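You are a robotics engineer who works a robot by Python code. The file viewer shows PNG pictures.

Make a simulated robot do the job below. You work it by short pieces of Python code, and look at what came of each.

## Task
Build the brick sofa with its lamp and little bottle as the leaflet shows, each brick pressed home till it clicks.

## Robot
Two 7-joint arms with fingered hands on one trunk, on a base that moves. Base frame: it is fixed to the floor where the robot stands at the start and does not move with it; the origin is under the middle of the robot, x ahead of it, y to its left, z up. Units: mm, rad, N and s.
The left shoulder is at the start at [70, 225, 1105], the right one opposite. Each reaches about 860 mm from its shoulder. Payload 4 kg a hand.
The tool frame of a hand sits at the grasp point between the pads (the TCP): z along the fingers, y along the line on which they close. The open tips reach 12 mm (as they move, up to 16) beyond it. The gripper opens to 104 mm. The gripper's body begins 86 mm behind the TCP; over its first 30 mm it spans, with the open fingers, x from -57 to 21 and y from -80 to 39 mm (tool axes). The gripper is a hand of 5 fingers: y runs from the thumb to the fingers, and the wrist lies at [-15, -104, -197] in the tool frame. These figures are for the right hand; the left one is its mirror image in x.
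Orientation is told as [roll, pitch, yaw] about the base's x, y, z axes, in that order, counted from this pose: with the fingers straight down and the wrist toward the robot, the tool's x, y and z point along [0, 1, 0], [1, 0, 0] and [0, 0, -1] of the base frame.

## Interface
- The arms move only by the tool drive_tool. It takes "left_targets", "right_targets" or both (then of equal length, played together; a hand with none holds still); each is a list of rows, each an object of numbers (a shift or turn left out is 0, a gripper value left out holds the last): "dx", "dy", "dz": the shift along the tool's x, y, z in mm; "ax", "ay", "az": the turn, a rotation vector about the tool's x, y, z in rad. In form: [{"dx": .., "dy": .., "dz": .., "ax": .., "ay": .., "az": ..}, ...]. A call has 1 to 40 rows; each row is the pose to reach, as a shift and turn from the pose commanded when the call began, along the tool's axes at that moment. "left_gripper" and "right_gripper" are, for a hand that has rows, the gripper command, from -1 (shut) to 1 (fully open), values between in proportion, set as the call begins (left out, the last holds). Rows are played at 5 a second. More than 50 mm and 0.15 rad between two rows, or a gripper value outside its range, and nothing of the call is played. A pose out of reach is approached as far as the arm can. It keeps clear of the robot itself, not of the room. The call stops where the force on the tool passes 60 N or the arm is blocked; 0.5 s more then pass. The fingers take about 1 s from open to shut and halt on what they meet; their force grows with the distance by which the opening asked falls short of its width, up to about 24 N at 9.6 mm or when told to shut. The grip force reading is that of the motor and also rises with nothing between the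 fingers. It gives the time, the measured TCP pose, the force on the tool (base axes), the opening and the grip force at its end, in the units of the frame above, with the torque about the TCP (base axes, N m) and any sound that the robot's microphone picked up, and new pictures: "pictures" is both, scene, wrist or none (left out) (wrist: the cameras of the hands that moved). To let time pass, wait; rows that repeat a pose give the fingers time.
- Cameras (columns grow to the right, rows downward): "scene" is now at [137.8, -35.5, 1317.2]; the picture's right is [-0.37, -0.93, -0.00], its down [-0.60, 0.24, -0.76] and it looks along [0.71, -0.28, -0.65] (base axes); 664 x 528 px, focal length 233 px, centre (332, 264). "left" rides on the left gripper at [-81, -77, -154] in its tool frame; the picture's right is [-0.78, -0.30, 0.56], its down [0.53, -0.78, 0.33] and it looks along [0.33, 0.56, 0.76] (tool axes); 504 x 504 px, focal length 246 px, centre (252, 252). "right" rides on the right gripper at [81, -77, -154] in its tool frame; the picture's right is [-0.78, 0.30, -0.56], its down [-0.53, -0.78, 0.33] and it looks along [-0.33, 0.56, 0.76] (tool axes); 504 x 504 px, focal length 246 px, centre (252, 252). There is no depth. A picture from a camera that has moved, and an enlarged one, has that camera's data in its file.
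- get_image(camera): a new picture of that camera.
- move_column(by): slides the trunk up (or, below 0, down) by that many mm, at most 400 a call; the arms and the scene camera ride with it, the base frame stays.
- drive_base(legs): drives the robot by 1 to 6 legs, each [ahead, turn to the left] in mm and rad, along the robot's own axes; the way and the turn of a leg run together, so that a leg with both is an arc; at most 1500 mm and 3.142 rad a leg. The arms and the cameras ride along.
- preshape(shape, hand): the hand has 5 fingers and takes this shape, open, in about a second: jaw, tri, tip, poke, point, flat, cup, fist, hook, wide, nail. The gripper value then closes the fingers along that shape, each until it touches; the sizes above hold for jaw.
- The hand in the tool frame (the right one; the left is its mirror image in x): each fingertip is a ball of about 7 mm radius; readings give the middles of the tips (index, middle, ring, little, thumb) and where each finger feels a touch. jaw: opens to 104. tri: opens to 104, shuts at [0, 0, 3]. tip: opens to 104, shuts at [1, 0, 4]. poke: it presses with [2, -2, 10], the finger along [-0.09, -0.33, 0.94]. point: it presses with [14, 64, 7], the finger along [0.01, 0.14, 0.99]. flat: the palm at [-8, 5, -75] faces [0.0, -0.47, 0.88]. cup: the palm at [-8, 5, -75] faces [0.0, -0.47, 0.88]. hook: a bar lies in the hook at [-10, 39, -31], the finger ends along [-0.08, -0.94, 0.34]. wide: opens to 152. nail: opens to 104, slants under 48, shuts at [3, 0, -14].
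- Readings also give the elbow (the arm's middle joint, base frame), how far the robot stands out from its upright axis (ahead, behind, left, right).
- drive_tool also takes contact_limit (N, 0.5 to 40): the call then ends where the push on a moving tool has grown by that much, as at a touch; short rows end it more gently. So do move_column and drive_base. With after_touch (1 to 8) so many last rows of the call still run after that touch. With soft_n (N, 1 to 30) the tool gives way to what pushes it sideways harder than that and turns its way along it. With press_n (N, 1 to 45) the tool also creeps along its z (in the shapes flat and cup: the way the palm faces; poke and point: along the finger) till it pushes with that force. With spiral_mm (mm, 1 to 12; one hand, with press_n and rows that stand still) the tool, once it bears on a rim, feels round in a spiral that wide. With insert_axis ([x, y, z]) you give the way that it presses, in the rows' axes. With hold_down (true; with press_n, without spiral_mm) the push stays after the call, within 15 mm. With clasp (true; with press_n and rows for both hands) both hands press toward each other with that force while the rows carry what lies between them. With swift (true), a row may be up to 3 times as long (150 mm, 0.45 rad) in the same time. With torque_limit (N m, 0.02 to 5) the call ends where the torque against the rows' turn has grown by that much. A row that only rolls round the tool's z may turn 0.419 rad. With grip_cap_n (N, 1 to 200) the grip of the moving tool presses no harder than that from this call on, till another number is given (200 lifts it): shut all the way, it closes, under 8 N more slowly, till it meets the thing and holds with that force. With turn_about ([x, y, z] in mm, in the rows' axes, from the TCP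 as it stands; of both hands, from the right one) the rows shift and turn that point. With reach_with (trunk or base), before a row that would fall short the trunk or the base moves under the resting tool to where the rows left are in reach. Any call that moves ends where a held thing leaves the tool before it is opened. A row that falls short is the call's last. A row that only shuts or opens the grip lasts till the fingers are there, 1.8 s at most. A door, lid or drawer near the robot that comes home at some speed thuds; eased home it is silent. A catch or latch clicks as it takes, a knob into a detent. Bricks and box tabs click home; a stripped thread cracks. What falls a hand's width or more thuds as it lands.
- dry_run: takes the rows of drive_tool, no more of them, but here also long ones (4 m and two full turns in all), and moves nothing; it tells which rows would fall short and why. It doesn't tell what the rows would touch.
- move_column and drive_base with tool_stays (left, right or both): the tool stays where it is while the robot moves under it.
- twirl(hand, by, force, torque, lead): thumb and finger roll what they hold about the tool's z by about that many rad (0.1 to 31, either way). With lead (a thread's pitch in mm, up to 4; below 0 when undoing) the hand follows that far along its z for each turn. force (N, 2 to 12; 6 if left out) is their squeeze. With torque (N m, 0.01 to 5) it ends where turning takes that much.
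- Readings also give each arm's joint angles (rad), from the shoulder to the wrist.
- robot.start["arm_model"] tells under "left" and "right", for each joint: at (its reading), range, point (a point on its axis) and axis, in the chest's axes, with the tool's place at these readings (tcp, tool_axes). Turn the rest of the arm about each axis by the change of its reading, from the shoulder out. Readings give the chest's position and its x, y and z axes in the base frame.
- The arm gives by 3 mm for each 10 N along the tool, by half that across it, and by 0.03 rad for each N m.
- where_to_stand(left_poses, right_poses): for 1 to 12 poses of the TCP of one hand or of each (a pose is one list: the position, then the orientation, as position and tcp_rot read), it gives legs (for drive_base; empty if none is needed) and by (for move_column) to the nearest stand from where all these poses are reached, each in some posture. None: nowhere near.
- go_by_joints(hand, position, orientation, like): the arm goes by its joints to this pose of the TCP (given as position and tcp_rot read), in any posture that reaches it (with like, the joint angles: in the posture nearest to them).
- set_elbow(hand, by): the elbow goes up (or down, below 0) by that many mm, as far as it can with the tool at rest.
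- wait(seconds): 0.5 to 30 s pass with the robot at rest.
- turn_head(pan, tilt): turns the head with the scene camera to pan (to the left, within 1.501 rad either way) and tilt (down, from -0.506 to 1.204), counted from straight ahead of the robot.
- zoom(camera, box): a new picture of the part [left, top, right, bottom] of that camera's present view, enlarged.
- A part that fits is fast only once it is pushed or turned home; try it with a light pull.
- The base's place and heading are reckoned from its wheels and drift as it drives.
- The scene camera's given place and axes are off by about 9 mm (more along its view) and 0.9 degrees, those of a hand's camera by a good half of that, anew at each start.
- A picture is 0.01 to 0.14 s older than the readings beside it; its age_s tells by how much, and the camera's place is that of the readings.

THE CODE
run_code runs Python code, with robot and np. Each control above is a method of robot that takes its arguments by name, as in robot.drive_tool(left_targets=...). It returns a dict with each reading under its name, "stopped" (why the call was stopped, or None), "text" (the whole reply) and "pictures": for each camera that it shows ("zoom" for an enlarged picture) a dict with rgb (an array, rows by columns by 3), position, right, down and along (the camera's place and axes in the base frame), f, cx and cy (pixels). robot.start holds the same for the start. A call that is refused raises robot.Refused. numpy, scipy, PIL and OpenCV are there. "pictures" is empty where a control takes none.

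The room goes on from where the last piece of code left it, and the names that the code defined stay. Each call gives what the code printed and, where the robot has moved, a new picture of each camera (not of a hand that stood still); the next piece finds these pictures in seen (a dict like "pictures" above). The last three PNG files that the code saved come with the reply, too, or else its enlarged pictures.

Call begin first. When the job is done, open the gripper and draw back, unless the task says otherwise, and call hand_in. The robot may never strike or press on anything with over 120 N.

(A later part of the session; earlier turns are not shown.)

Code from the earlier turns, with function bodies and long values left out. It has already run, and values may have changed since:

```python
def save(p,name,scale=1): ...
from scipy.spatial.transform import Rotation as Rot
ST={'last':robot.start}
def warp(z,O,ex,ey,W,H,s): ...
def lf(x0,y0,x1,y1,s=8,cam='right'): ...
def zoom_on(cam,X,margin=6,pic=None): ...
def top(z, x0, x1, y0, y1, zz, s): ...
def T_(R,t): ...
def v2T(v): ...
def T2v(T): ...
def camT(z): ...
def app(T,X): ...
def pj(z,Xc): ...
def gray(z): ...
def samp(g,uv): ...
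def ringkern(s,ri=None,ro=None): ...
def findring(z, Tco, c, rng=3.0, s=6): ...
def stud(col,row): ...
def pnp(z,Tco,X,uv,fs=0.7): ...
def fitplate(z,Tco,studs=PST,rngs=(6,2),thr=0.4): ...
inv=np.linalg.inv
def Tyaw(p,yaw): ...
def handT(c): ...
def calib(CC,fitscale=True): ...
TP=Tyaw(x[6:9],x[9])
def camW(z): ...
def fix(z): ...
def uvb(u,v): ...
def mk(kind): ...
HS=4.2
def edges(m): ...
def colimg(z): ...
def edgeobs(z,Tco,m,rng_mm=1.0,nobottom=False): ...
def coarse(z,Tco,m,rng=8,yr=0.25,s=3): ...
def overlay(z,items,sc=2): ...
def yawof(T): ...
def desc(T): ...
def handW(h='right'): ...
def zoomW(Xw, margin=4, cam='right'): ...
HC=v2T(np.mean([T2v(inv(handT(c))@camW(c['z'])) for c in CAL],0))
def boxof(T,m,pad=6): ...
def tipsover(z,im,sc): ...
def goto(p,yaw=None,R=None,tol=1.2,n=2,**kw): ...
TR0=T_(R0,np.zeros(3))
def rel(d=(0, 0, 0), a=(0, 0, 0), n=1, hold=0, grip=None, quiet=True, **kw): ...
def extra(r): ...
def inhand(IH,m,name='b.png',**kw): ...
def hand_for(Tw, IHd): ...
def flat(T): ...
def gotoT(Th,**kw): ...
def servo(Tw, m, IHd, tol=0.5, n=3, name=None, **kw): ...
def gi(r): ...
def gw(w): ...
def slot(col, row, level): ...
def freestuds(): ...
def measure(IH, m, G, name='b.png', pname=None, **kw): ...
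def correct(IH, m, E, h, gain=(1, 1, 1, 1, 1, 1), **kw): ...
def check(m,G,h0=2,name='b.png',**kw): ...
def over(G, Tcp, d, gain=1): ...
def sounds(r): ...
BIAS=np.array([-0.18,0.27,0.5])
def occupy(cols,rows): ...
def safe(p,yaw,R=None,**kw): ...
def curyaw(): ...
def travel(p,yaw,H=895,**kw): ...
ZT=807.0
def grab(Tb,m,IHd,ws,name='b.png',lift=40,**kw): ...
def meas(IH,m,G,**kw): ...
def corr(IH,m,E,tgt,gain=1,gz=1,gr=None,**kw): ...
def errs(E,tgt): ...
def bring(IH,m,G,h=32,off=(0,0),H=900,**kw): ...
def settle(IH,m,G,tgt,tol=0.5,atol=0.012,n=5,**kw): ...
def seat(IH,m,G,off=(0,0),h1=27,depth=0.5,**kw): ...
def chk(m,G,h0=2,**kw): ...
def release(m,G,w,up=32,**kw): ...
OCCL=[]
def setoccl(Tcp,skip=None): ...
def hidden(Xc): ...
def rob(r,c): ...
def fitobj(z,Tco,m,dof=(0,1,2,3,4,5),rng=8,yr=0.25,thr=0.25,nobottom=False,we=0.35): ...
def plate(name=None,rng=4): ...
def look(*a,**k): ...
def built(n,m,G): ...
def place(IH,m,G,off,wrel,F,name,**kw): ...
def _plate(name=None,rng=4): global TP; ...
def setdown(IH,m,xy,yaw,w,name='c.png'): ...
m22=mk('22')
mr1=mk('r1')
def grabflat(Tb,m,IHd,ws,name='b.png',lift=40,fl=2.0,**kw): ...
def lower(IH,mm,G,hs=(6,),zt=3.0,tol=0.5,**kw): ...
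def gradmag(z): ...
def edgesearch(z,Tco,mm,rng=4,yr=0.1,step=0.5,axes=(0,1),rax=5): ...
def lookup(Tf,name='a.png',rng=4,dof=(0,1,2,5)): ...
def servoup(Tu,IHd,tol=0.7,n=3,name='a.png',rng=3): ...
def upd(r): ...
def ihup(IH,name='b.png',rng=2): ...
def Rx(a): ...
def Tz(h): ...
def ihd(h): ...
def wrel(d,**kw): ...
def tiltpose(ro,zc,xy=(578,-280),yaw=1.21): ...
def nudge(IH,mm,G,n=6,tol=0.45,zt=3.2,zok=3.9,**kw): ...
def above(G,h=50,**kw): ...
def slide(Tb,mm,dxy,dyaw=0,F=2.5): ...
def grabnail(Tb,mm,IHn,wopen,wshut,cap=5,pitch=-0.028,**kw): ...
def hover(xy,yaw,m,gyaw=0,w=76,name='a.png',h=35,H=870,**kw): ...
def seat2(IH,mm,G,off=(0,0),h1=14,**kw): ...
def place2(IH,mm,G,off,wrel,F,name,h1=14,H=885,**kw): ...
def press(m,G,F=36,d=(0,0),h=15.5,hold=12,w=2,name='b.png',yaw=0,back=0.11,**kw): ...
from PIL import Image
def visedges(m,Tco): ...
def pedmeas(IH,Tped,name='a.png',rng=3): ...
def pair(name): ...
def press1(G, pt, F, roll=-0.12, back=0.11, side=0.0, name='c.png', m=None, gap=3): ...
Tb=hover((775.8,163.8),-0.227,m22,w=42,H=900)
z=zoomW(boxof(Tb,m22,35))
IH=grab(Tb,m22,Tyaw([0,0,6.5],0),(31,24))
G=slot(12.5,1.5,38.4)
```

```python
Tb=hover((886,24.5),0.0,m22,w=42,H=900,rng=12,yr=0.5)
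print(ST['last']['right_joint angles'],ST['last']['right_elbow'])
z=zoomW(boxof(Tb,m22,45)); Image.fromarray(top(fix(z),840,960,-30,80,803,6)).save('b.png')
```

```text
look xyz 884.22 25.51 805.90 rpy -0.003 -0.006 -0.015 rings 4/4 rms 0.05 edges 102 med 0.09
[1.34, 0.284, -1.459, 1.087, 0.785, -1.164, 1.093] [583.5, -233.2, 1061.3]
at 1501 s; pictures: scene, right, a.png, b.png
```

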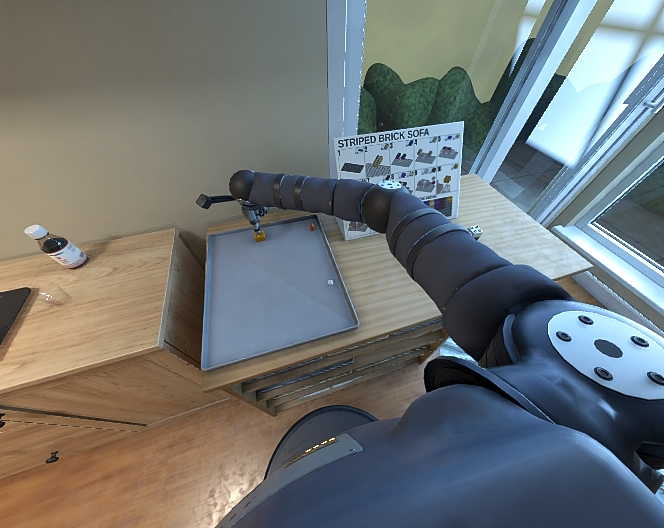

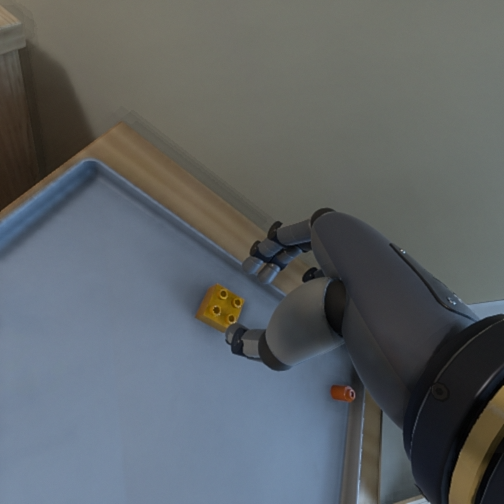

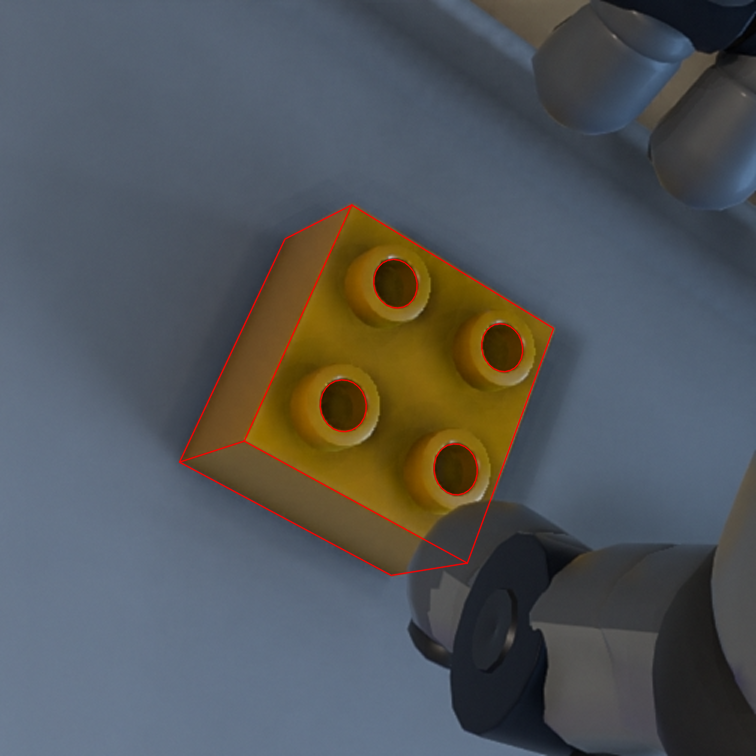

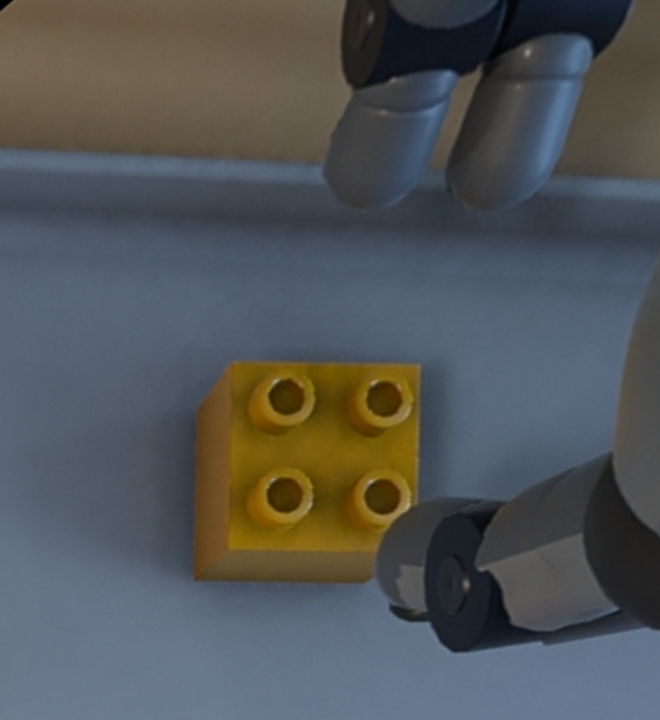

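```python
IH=grab(Tb,m22,Tyaw([0,0,6.5],0),(31,24))
BIAS0=BIAS.copy(); BIAS=BIAS0+np.array([-0.15,0.2,0.55])
G=slot(12.5,1.5,57.6)
try: place2(IH,m22,G,(0,0),41,24,'ye22',h1=14,H=900)
finally: BIAS=BIAS0.copy()
```

```text
look xyz 885.49 24.97 806.39 rpy -0.005 -0.006 -0.015 rings 4/4 rms 0.04 edges 103 med 0.07
  off [0.14 3.5  0.27] 0.001
look xyz 883.43 24.90 807.70 rpy -0.004 -0.007 -0.014 rings 4/4 rms 0.05 edges 98 med 0.06
  off [ 0.33 -0.33 -1.1 ] 0.003
look xyz 883.92 24.52 807.37 rpy -0.004 -0.007 -0.015 rings 4/4 rms 0.05 edges 92 med 0.05
  off [-0.82 -1.55 -1.41] 0.003
look xyz 885.04 24.86 805.80 rpy -0.002 -0.006 -0.013 rings 4/4 rms 0.05 edges 92 med 0.06
  off [-0.45 -0.45  0.35] 0.003
w 28.3 g 10.8 F [0.0, 0.2, 0.1] tips [[9.6, 21.3, 4.4], [-8.8, 19.7, 4.0], [0.0, -20.1, 2.9]] touch [[8.6, 15.8, 4.5], [-8.7, 16.5, 4.4], None, None, [0.3, -16.4, 2.7]] None
w 27.8 g 9.7 F [-1.1, -0.4, -0.3] tips [[9.6, 21.3, 4.4], [-9.2, 21.0, 4.2], [0.0, -20.1, 2.9]] touch [[8.9, 15.2, 4.1], [-8.7, 15.7, 4.2], None, None, [0.1, -15.9, 2.9]] None
inhand xyz 0.53 -0.03 7.27 rpy -0.026 0.011 -0.015 rings 4/4 rms 0.04 edges 92 med 0.08
err(bottom) xyz 2.07 -3.52 31.42 rpy -0.020 0.000 0.006 | IH xyz 0.39 -0.02 6.88 rpy -0.015 -0.005 -0.010 | rings 4/4 rms 0.04 edges 82 med 0.06 | plate 31 0.06
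err(bottom) xyz -0.88 0.79 22.94 rpy -0.000 0.001 -0.002 | IH xyz 0.31 0.08 7.07 rpy -0.015 -0.003 -0.010 | rings 4/4 rms 0.03 edges 83 med 0.07 | plate 33 0.07
err(bottom) xyz -0.74 0.65 16.67 rpy -0.001 0.001 -0.001 | IH xyz 0.37 0.01 6.92 rpy -0.015 -0.005 -0.009 | rings 4/4 rms 0.04 edges 83 med 0.07 | plate 32 0.07
err(bottom) xyz -0.19 1.58 15.48 rpy 0.008 -0.003 0.008 | IH xyz 0.39 -0.01 6.88 rpy -0.015 -0.006 -0.008 | rings 4/4 rms 0.04 edges 85 med 0.06 | plate 32 0.06
err(bottom) xyz 0.18 0.20 15.14 rpy 0.000 -0.001 -0.000 | IH xyz 0.36 0.02 6.95 rpy -0.015 -0.005 -0.008 | rings 4/4 rms 0.04 edges 81 med 0.07 | plate 30 0.06
err(bottom) xyz 0.15 0.09 15.06 rpy 0.002 0.002 -0.001 | IH xyz 0.35 0.04 6.98 rpy -0.015 -0.003 -0.009 | rings 4/4 rms 0.03 edges 82 med 0.06 | plate 31 0.06
err(bottom) xyz -0.34 0.79 10.03 rpy 0.033 0.010 -0.026 | IH xyz 0.89 -0.16 7.13 rpy 0.019 0.014 -0.033 | rings 4/4 rms 0.03 edges 83 med 0.07 | plate 30 0.07
err(bottom) xyz 1.12 0.30 8.86 rpy -0.015 0.014 0.011 | IH xyz 1.11 -0.34 7.09 rpy -0.003 0.022 -0.020 | rings 4/4 rms 0.04 edges 83 med 0.08 | plate 29 0.06
err(bottom) xyz 0.29 0.42 8.27 rpy -0.012 0.009 0.001 | IH xyz 0.98 -0.30 7.12 rpy -0.008 0.026 -0.021 | rings 4/4 rms 0.04 edges 84 med 0.08 | plate 29 0.07
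err(bottom) xyz -0.30 0.84 8.27 rpy -0.006 -0.001 -0.001 | IH xyz 1.01 -0.30 7.11 rpy -0.008 0.027 -0.023 | rings 4/4 rms 0.04 edges 85 med 0.07 | plate 29 0.07
err(bottom) xyz 0.67 0.51 4.53 rpy 0.002 -0.003 -0.002 | IH xyz 1.00 -0.29 7.12 rpy -0.008 0.028 -0.023 | rings 4/4 rms 0.04 edges 89 med 0.07 | plate 29 0.06
[-0.5, 0.3, -0.1]
err(bottom) xyz -0.26 0.68 5.20 rpy 0.002 -0.015 0.021 | IH xyz 0.76 -0.29 7.06 rpy -0.008 0.016 -0.000 | rings 4/4 rms 0.03 edges 87 med 0.07 | plate 29 0.06
[0.3, -0.9, 0.0]
err(bottom) xyz -0.76 -0.22 4.17 rpy 0.000 -0.012 0.004 | IH xyz 0.43 -0.23 7.01 rpy -0.003 0.007 -0.009 | rings 4/4 rms 0.04 edges 83 med 0.08 | plate 29 0.07
[0.5, -0.7, 0.5]
err(bottom) xyz -0.88 -0.28 4.01 rpy 0.002 -0.012 -0.009 | IH xyz 0.41 -0.16 6.94 rpy -0.003 0.007 -0.021 | rings 4/4 rms 0.04 edges 82 med 0.08 | plate 29 0.06
[0.5, -0.8, 0.6]
err(bottom) xyz -0.57 0.44 4.86 rpy -0.003 -0.011 0.000 | IH xyz 0.35 -0.24 6.99 rpy -0.007 0.007 -0.012 | rings 4/4 rms 0.04 edges 84 med 0.08 | plate 29 0.07
w 26.8 g 6.5 F [-0.1, 0.2, -0.6] tips [[8.9, 20.7, 3.4], [-9.6, 20.8, 3.7], [-0.6, -21.7, 3.3]] touch [[9.6, 16.0, 2.9], [-9.2, 15.6, 4.4], None, None, [0.3, -15.9, 2.6]] None
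check xyz -0.36 1.21 3.63 rpy -0.007 -0.000 -0.008 | rings 4/4 rms 0.04 edges 95 med 0.05 | plate 33 0.07
w 0.0 g 24.1 F [6.3, 1.9, 24.5] tips [[6.9, 5.1, 4.2], [-10.2, -1.8, 0.5], [0.1, 3.9, -1.2]] touch None None
check xyz -0.94 1.77 4.05 rpy -0.203 0.108 -0.205 | rings 4/4 rms 0.05 edges 84 med 0.05 | plate 32 0.06
NO CLICK xyz 622.12 -536.95 791.03 rpy 0.000 0.000 -0.101
at 1551 s; pictures: scene, right, a.png, b.png
```

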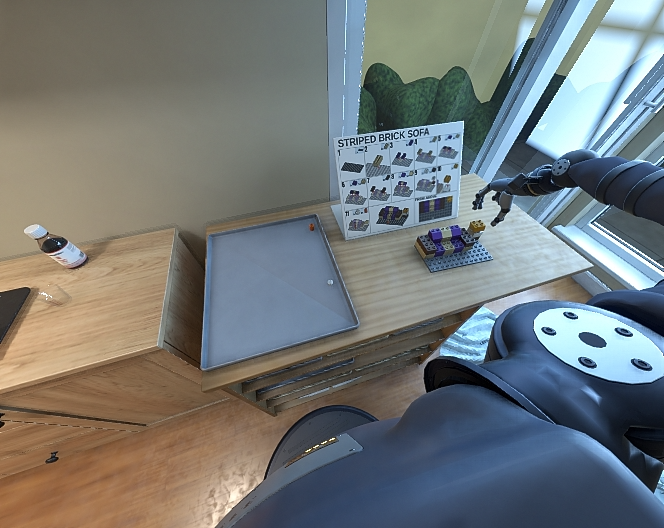

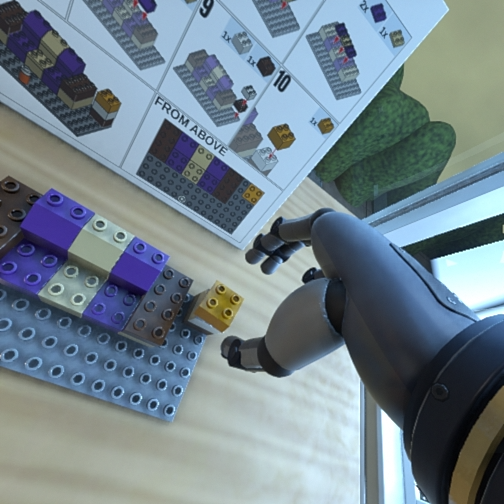

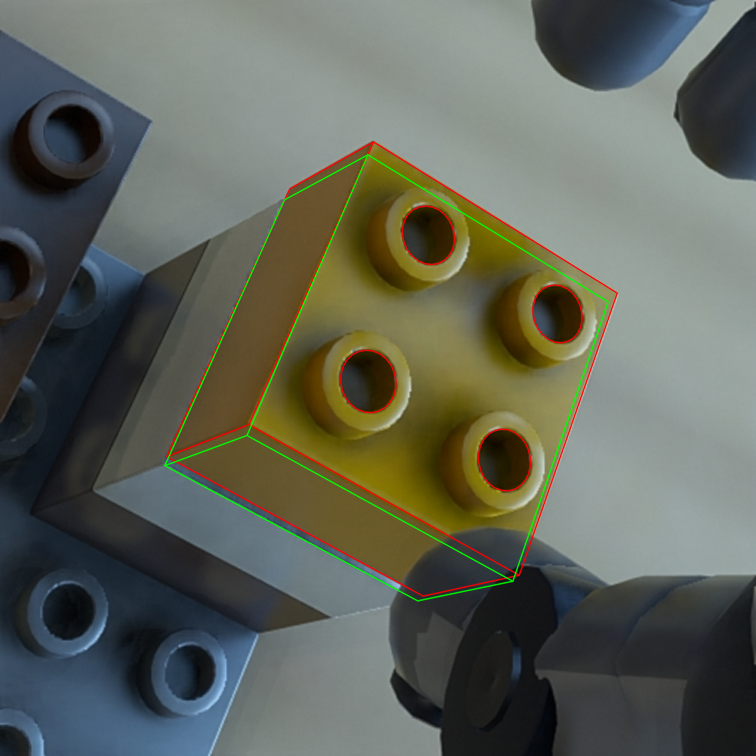

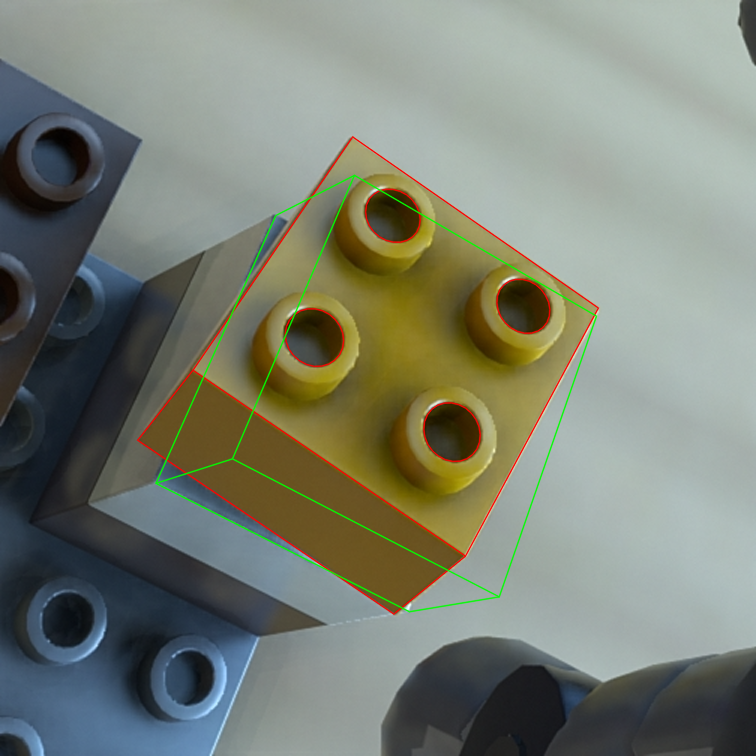

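```python
r=rel(grip=gw(44),hold=3)
B=Tz(-HS-19.2)
def cocked(E0,name='a.png',rng=2):
    upd(robot.wait(seconds=0.5)); Tcp,n,e=plate(); z=zoomW(boxof(TP@G,m22,10))
    Tco,info=fitobj(z,Tcp@G@B@E0@inv(B),m22,rng=rng,yr=0.05); E=inv(G@B)@inv(Tcp)@Tco@B; IH=TR0@HC@Tco
    print('E',desc(E),'| IH',desc(IH),info); Image.fromarray(tipsover(z,overlay(z,[(Tco,m22,(255,0,0))],1.5),1.5)).save(name); return E,IH
E0=T_(Rot.from_euler('xyz',[-0.203,0.108,-0.205]).as_matrix(),[-0.94,1.77,4.05])
IHd=Tyaw([0,0,7],0)
for h in (-18,-18,0,0):
    E0,IH=cocked(E0); v=T2v(IH@inv(Tz(h)@IHd))
    r=rel(v[:3],v[3:],n=max(1,int(np.ceil(max(np.linalg.norm(v[:3])/5,np.linalg.norm(v[3:])/.08)))),contact_limit=2.5)
    assert not r['stopped']
E0,IH=cocked(E0)
```

```text
E xyz -0.88 1.69 3.99 rpy -0.203 0.107 -0.205 | IH xyz 2.36 5.75 -33.20 rpy -0.206 0.104 -0.202 rings 4/4 rms 0.05 edges 83 med 0.05
E xyz -1.21 1.74 4.14 rpy -0.211 0.111 -0.205 | IH xyz -0.23 -1.33 -9.01 rpy -0.004 0.006 -0.005 rings 4/4 rms 0.04 edges 94 med 0.04
E xyz -1.28 1.79 4.41 rpy -0.212 0.107 -0.204 | IH xyz 0.29 -0.58 -11.14 rpy -0.007 -0.005 0.001 rings 4/4 rms 0.04 edges 92 med 0.03
E xyz -1.34 1.69 4.51 rpy -0.211 0.107 -0.206 | IH xyz -0.43 1.23 6.33 rpy 0.001 -0.005 0.001 rings 4/4 rms 0.03 edges 96 med 0.04
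E xyz -1.36 1.73 4.41 rpy -0.212 0.106 -0.205 | IH xyz -0.76 0.02 7.22 rpy 0.001 0.003 0.004 rings 4/4 rms 0.03 edges 97 med 0.03
at 1558 s; pictures: scene, right, a.png
```

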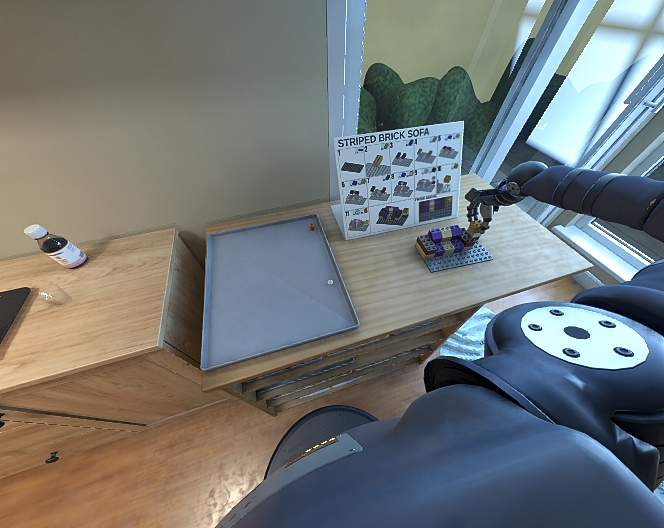

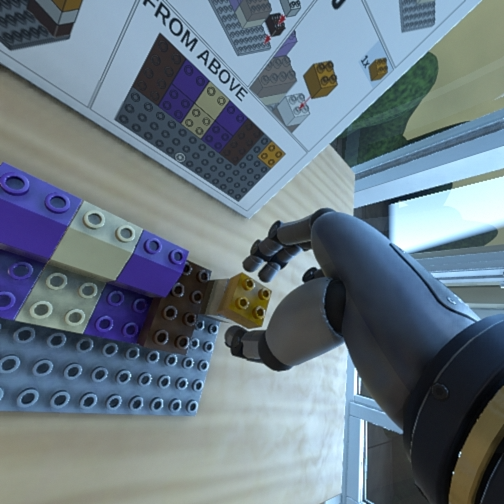

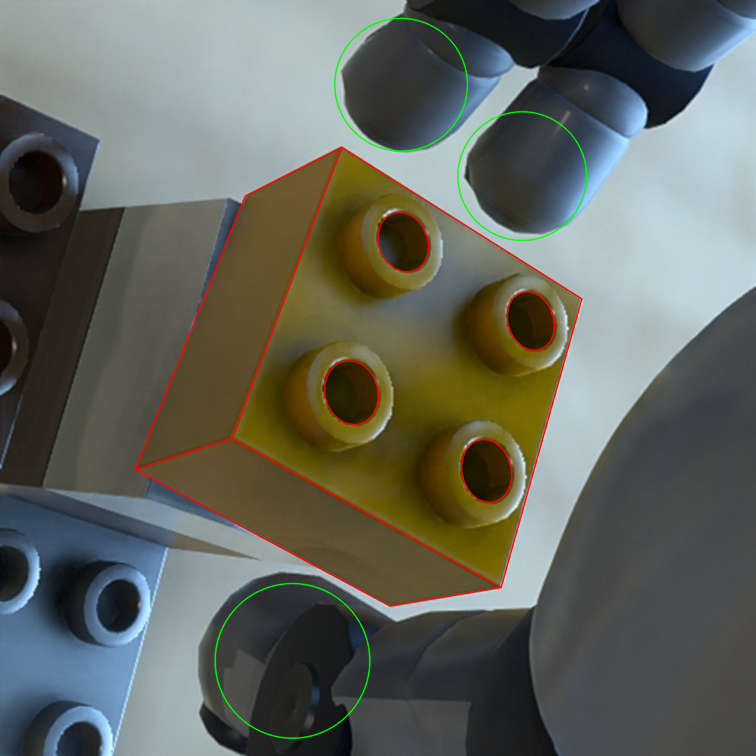

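```python
r=rel((-0.5,0,0))
for w in (32,23): r=rel(grip=gw(w),hold=3)
gi(r)
BIAS=BIAS0+np.array([-0.15,0.2,0.55])
IH,E,Tcp=meas(IH,m22,G,name='a.png')
r=corr(IH,m22,E,[0,0,4.8],gain=0.5,gz=1,gr=0.5,n=8,contact_limit=5); gi(r); print(r['right_torque'])
IH,E,Tcp=meas(IH,m22,G,name='b.png')
```

```text
w 26.9 g 11.1 F [0.3, 0.2, 0.7] tips [[8.6, 19.6, 3.8], [-9.1, 20.5, 3.6], [-0.2, -20.1, 2.9]] touch [[7.5, 15.7, 3.6], [-9.1, 15.3, 3.6], None, None, [0.3, -15.9, 2.9]] None
err(bottom) xyz -1.27 1.78 4.59 rpy -0.212 0.108 -0.199 | IH xyz 0.23 -0.08 7.93 rpy 0.001 0.003 0.010 | rings 4/4 rms 0.03 edges 83 med 0.06 | plate 28 0.08
w 26.9 g 9.5 F [-0.6, 0.6, 0.0] tips [[7.7, 19.6, 4.4], [-9.1, 20.5, 3.6], [-0.2, -20.1, 2.9]] touch [[7.6, 15.6, 3.6], [-9.3, 16.3, 3.4], None, None, [0.2, -16.2, 2.8]] None
[-0.01, 0.01, 0.0]
err(bottom) xyz -0.24 1.80 6.51 rpy -0.096 0.053 -0.087 | IH xyz -0.01 -0.13 7.93 rpy 0.005 -0.002 0.013 | rings 4/4 rms 0.03 edges 87 med 0.08 | plate 28 0.05
at 1565 s; pictures: scene, right, a.png, b.png
```

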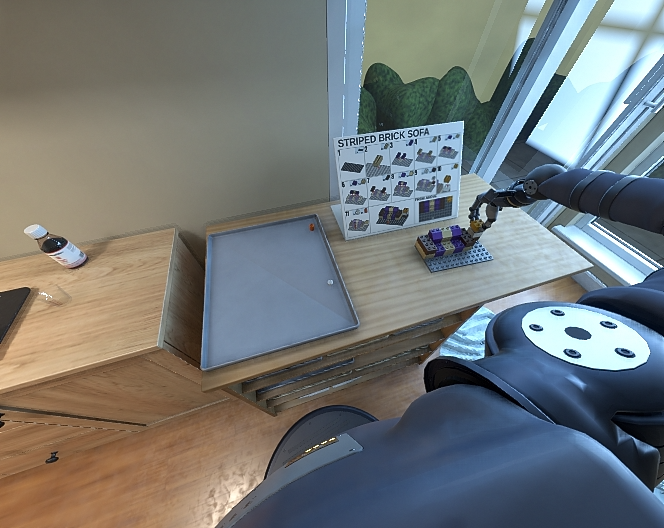

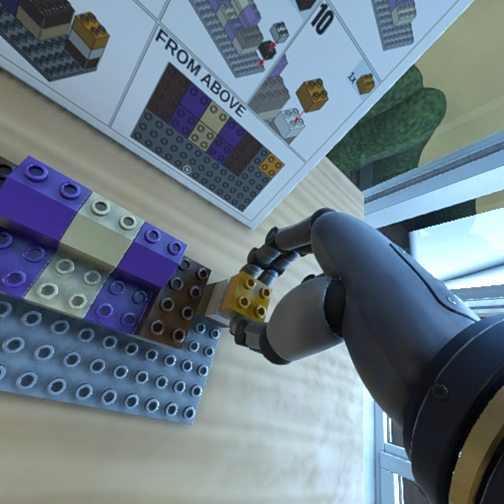

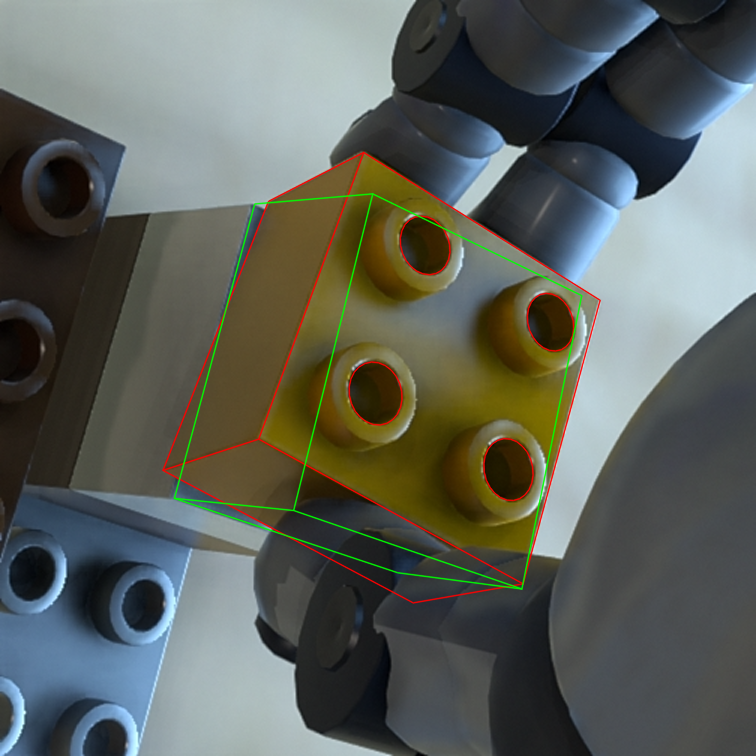

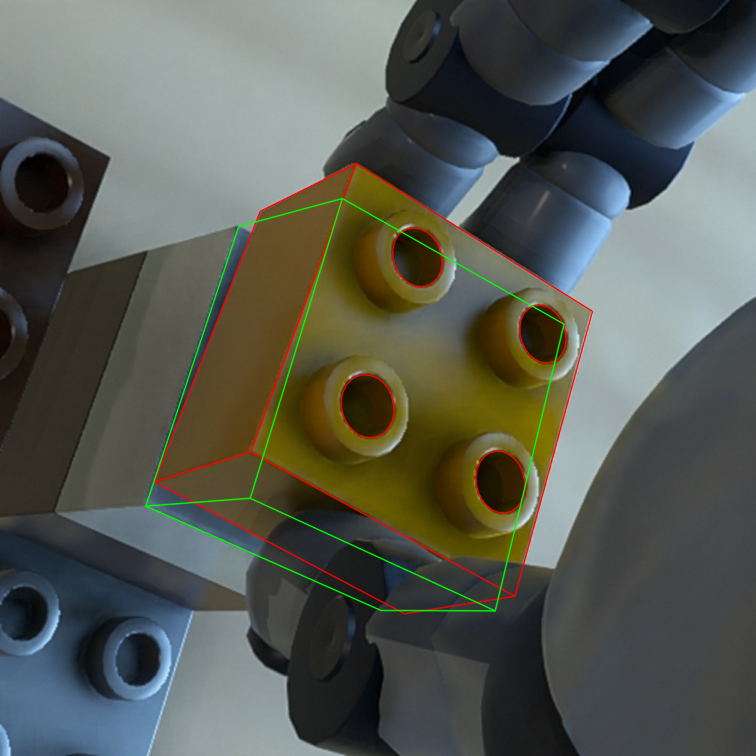

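```python
r=corr(IH,m22,E,[0,0,9],gain=1,n=6,contact_limit=4); gi(r)
IH,E,ok=settle(IH,m22,G,[0,0,9],tol=0.6,atol=0.012)
def under(IH,m,Gu,mu,name='a.png',dof=(0,1,5)):
    Tcp,n,e=plate(); Tcs=inv(HC)@inv(TR0)@IH
    z=zoomW(boxof(TP@Gu@Tz(10),mu,10)); setoccl(Tcp,Gu)
    a=m['nx']*8+.5; OCCL.append((inv(Tcs),np.array([-a,-a,-HS-m['H']-.5]),np.array([a,a,-HS])))
    Tco,info=fitobj(z,Tcp@Gu,dict(mu,studs=np.zeros((0,3))),dof=dof,rng=0,we=1)
    Bm=Tz(-HS-m['H']); E=inv(Tco@Tz(m['H'])@Bm)@Tcs@Bm
    print('under',desc(inv(Gu)@inv(Tcp)@Tco),info,'| E',desc(E))
    Image.fromarray(overlay(z,[(Tco,mu,(0,255,0)),(Tcs,m,(255,0,0))],1.5)).save(name); return E
Eu=under(IH,m22,slot(12.5,1.5,38.4),m22)
```

```text
w 26.9 g 10.2 F [-0.9, 0.4, -1.5] tips [[7.7, 19.6, 4.4], [-9.1, 20.5, 3.6], [-0.2, -20.1, 2.9]] touch [[7.9, 14.7, 3.7], [-8.5, 16.5, 4.6], None, None, [0.1, -15.5, 2.0]] None
err(bottom) xyz -0.84 -0.23 9.81 rpy -0.000 -0.002 -0.002 | IH xyz -0.05 -0.08 7.99 rpy 0.003 -0.003 0.013 | rings 4/4 rms 0.03 edges 86 med 0.08 | plate 28 0.06
err(bottom) xyz -1.12 1.53 10.44 rpy 0.012 0.005 -0.008 | IH xyz 0.41 0.15 7.91 rpy 0.016 0.004 0.008 | rings 4/4 rms 0.03 edges 87 med 0.09 | plate 30 0.05
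err(bottom) xyz -1.04 0.88 9.26 rpy 0.005 0.007 0.000 | IH xyz 0.31 -0.12 7.95 rpy 0.017 0.005 0.007 | rings 4/4 rms 0.04 edges 84 med 0.08 | plate 29 0.07
err(bottom) xyz -0.51 -0.08 10.04 rpy 0.001 -0.002 0.000 | IH xyz 0.35 -0.16 7.91 rpy 0.016 0.005 0.007 | rings 4/4 rms 0.03 edges 85 med 0.08 | plate 28 0.06
under xyz -0.05 0.14 -0.00 rpy -0.000 0.000 -0.001 rings 0/0 rms -1.00 edges 70 med 0.03 | E xyz -0.43 -0.23 9.92 rpy 0.001 -0.001 0.001
at 1570 s; pictures: scene, right, b.png, a.png
```

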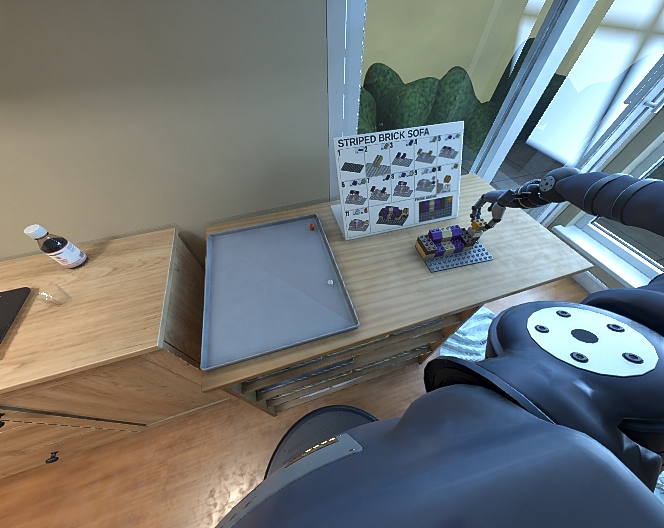

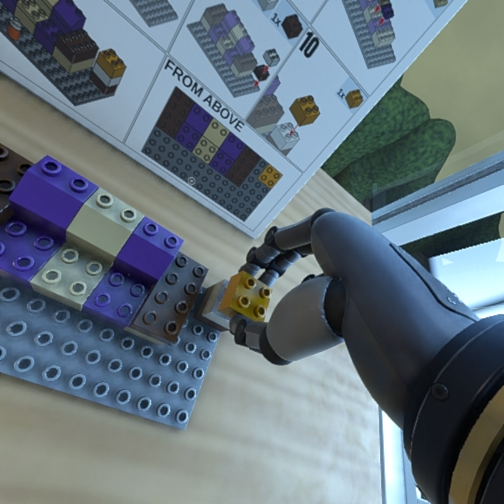

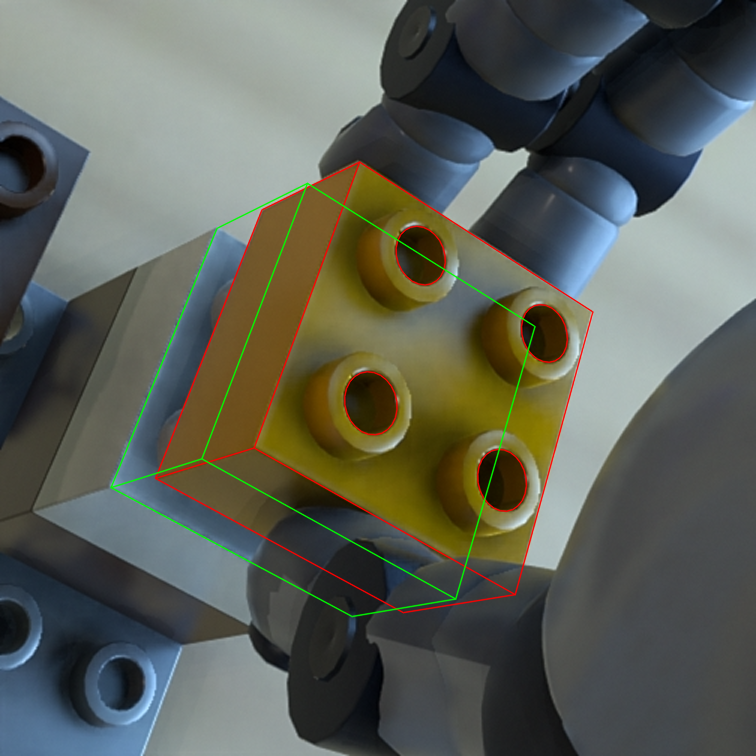

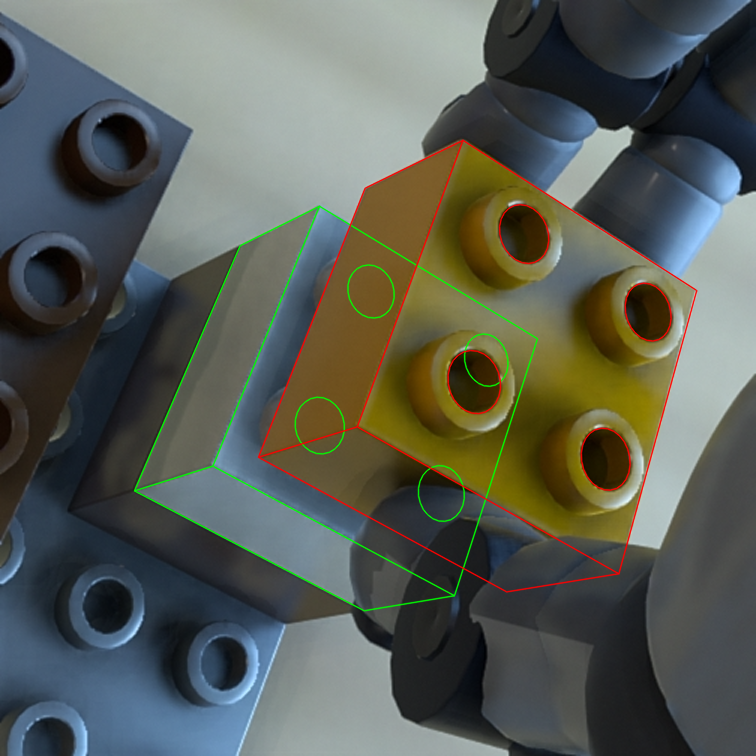

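```python
BIAS=BIAS0.copy()
IH,E,ok=settle(IH,m22,G,[0,0,6.5],tol=0.45,atol=0.015)
r=corr(IH,m22,E,[0,0,3.2],gain=0.6,gr=0.3,n=4,contact_limit=3)
IH,E=nudge(IH,m22,G,n=7,tol=0.38,zok=4.0); gi(ST['last'])
if errs(E,[0,0,3.5])[0]<0.45:
    r=rel((0,0,-3),n=8,contact_limit=3.5); gi(r); sounds(r)
    IH,E,Tcp=meas(IH,m22,G)
```

```text
err(bottom) xyz -0.46 -0.17 10.09 rpy -0.018 -0.009 0.002 | IH xyz 0.19 0.12 8.06 rpy -0.003 -0.002 0.008 | rings 4/4 rms 0.04 edges 84 med 0.08 | plate 28 0.06
err(bottom) xyz -0.62 0.25 7.93 rpy -0.004 0.006 0.011 | IH xyz 0.19 0.04 8.15 rpy 0.001 0.004 0.017 | rings 4/4 rms 0.03 edges 86 med 0.09 | plate 29 0.06
err(bottom) xyz -0.47 0.14 4.28 rpy -0.003 0.007 0.011 | IH xyz 0.20 0.01 8.11 rpy 0.002 0.005 0.017 | rings 4/4 rms 0.03 edges 87 med 0.08 | plate 29 0.08
w 27.2 g 10.2 F [-0.7, -0.9, -0.4] tips [[9.1, 19.8, 4.6], [-8.8, 21.0, 3.8], [-0.4, -21.2, 2.3]] touch [[8.8, 15.6, 4.3], [-9.0, 15.7, 4.4], None, None, [-0.3, -16.3, 2.5]] None
right p [653.2, -628.7, 843.0] rpy [-0.003, -0.002, -0.111] F [0.0, 0.6, 1.2] w 27.5 g 11.2 stop stopped in row 8 (right hand): the force on the tool changed by as much as was asked; the commanded pose now lies on the row's line, as far along as the tool got {}
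w 27.5 g 11.2 F [0.0, 0.6, 1.2] tips [[9.1, 19.8, 4.6], [-8.8, 21.0, 3.8], [-0.4, -21.2, 2.3]] touch [[9.9, 15.3, 4.5], [-8.8, 15.8, 3.6], None, None, [1.5, -16.4, 2.3]] stopped in row 8 (right hand): the force on the tool changed by as much as was asked; the commanded pose now lies on the row's line, as far along as the tool got
err(bottom) xyz 0.14 0.22 3.22 rpy -0.005 0.009 -0.002 | IH xyz 0.17 0.25 8.21 rpy 0.001 0.007 0.004 | rings 4/4 rms 0.04 edges 86 med 0.08 | plate 29 0.05
at 1576 s; pictures: scene, right, b.png
```

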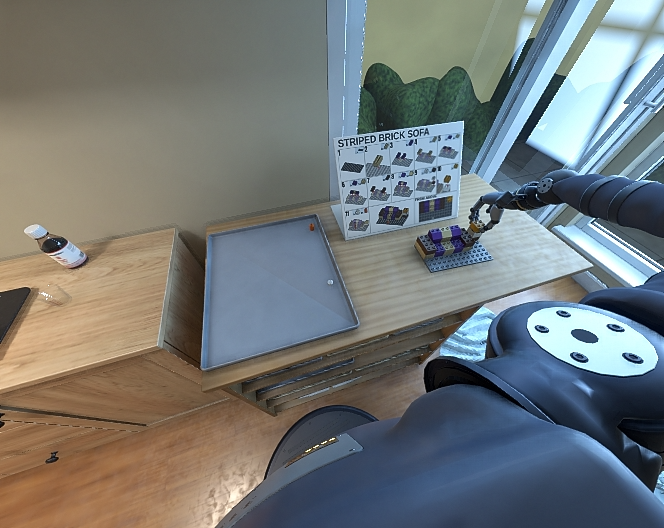

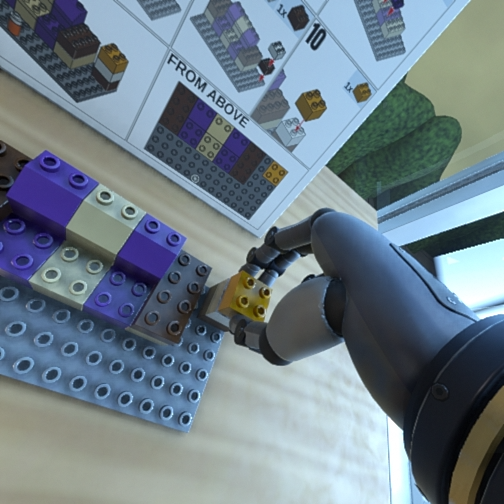

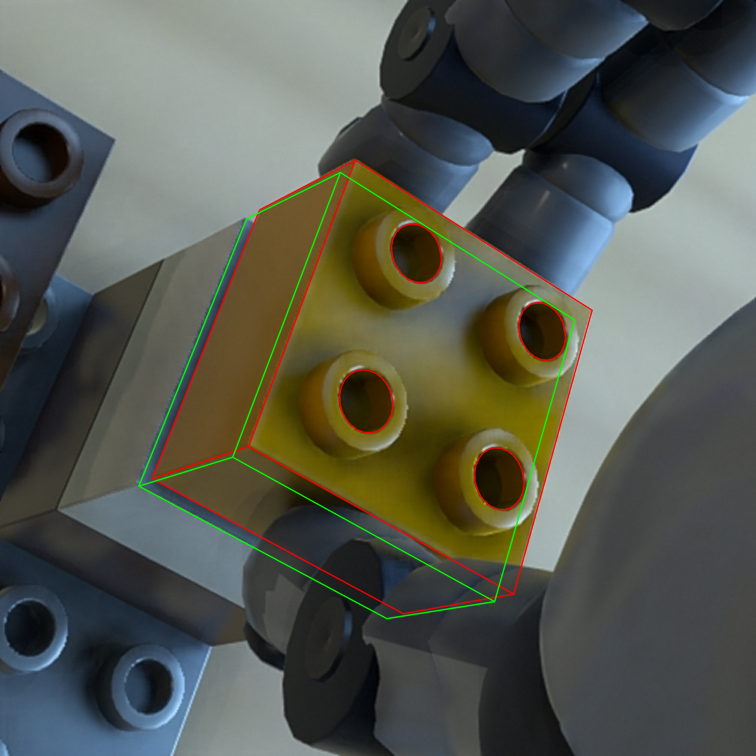

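```python
E,Tcp=release(m22,G,41,name='a.png')
assert errs(E,[0,0,3.5])[0]<0.5 and E[2,3]<4.0 and errs(E,[0,0,3.5])[2]<0.025
ok=press(m22,G,F=23,back=0.05)
if ok: built('ye22',m22,G)
```

```text
check xyz 0.16 0.12 3.04 rpy -0.000 0.015 -0.002 | rings 4/4 rms 0.04 edges 98 med 0.04 | plate 30 0.07
w 0.0 g 23.5 F [2.0, -1.2, 24.4] tips [[9.0, 0.5, 3.2], [-8.8, 0.1, 2.1], [-1.0, -1.2, 1.1]] touch [[5.9, 2.4, 7.6], None, None, None, None] None
SOUND ['heard: click']
check xyz 0.26 0.07 -0.44 rpy -0.003 0.003 -0.001 | rings 4/4 rms 0.03 edges 112 med 0.04 | plate 33 0.05
CLICK xyz 622.08 -536.65 789.88 rpy 0.000 0.000 -0.103
at 1593 s; pictures: scene, right, a.png, b.png
```

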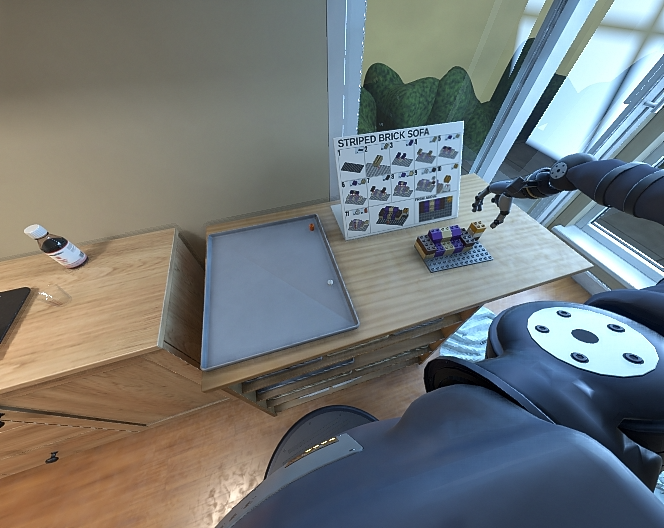

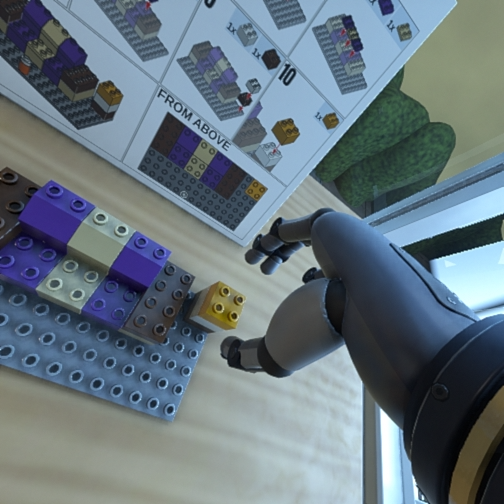

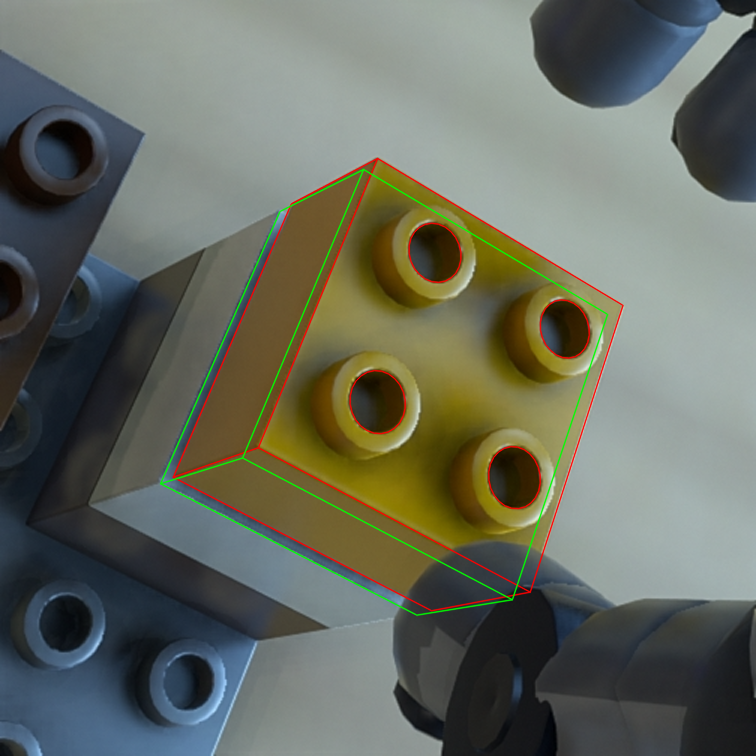

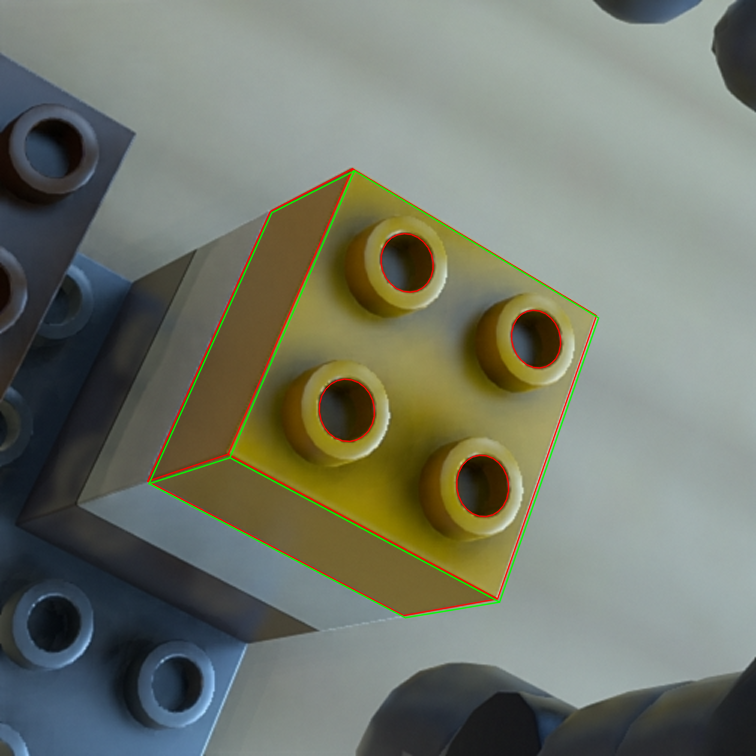

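```python
travel([780,-90,880],0.0,H=905,grip=gw(28))
safe(np.array([866,-146,840.]),0.0)
print(ST['last']['right_joint angles'],ST['last']['right_elbow'])
To,z,Tco=look(Tyaw([866.6,-147,ZT],0),mr1,name='a.png',rng=4,yr=0,dof=(0,1),we=1)
save(z,'b.png',2)
Image.fromarray(top(fix(zoomW(boxof(To,mr1,40))),820,920,-200,-110,803,7)).save('c.png')
```

```text
[1.18, 0.74, -1.253, 1.445, 0.778, -1.152, 0.927] [535.6, -380.5, 1040.5]
look xyz 868.75 -149.09 807.00 rpy 0.000 0.000 0.000 rings 1/1 rms 0.16 edges 52 med 0.06
at 1600 s; pictures: scene, right, a.png, b.png, c.png
```

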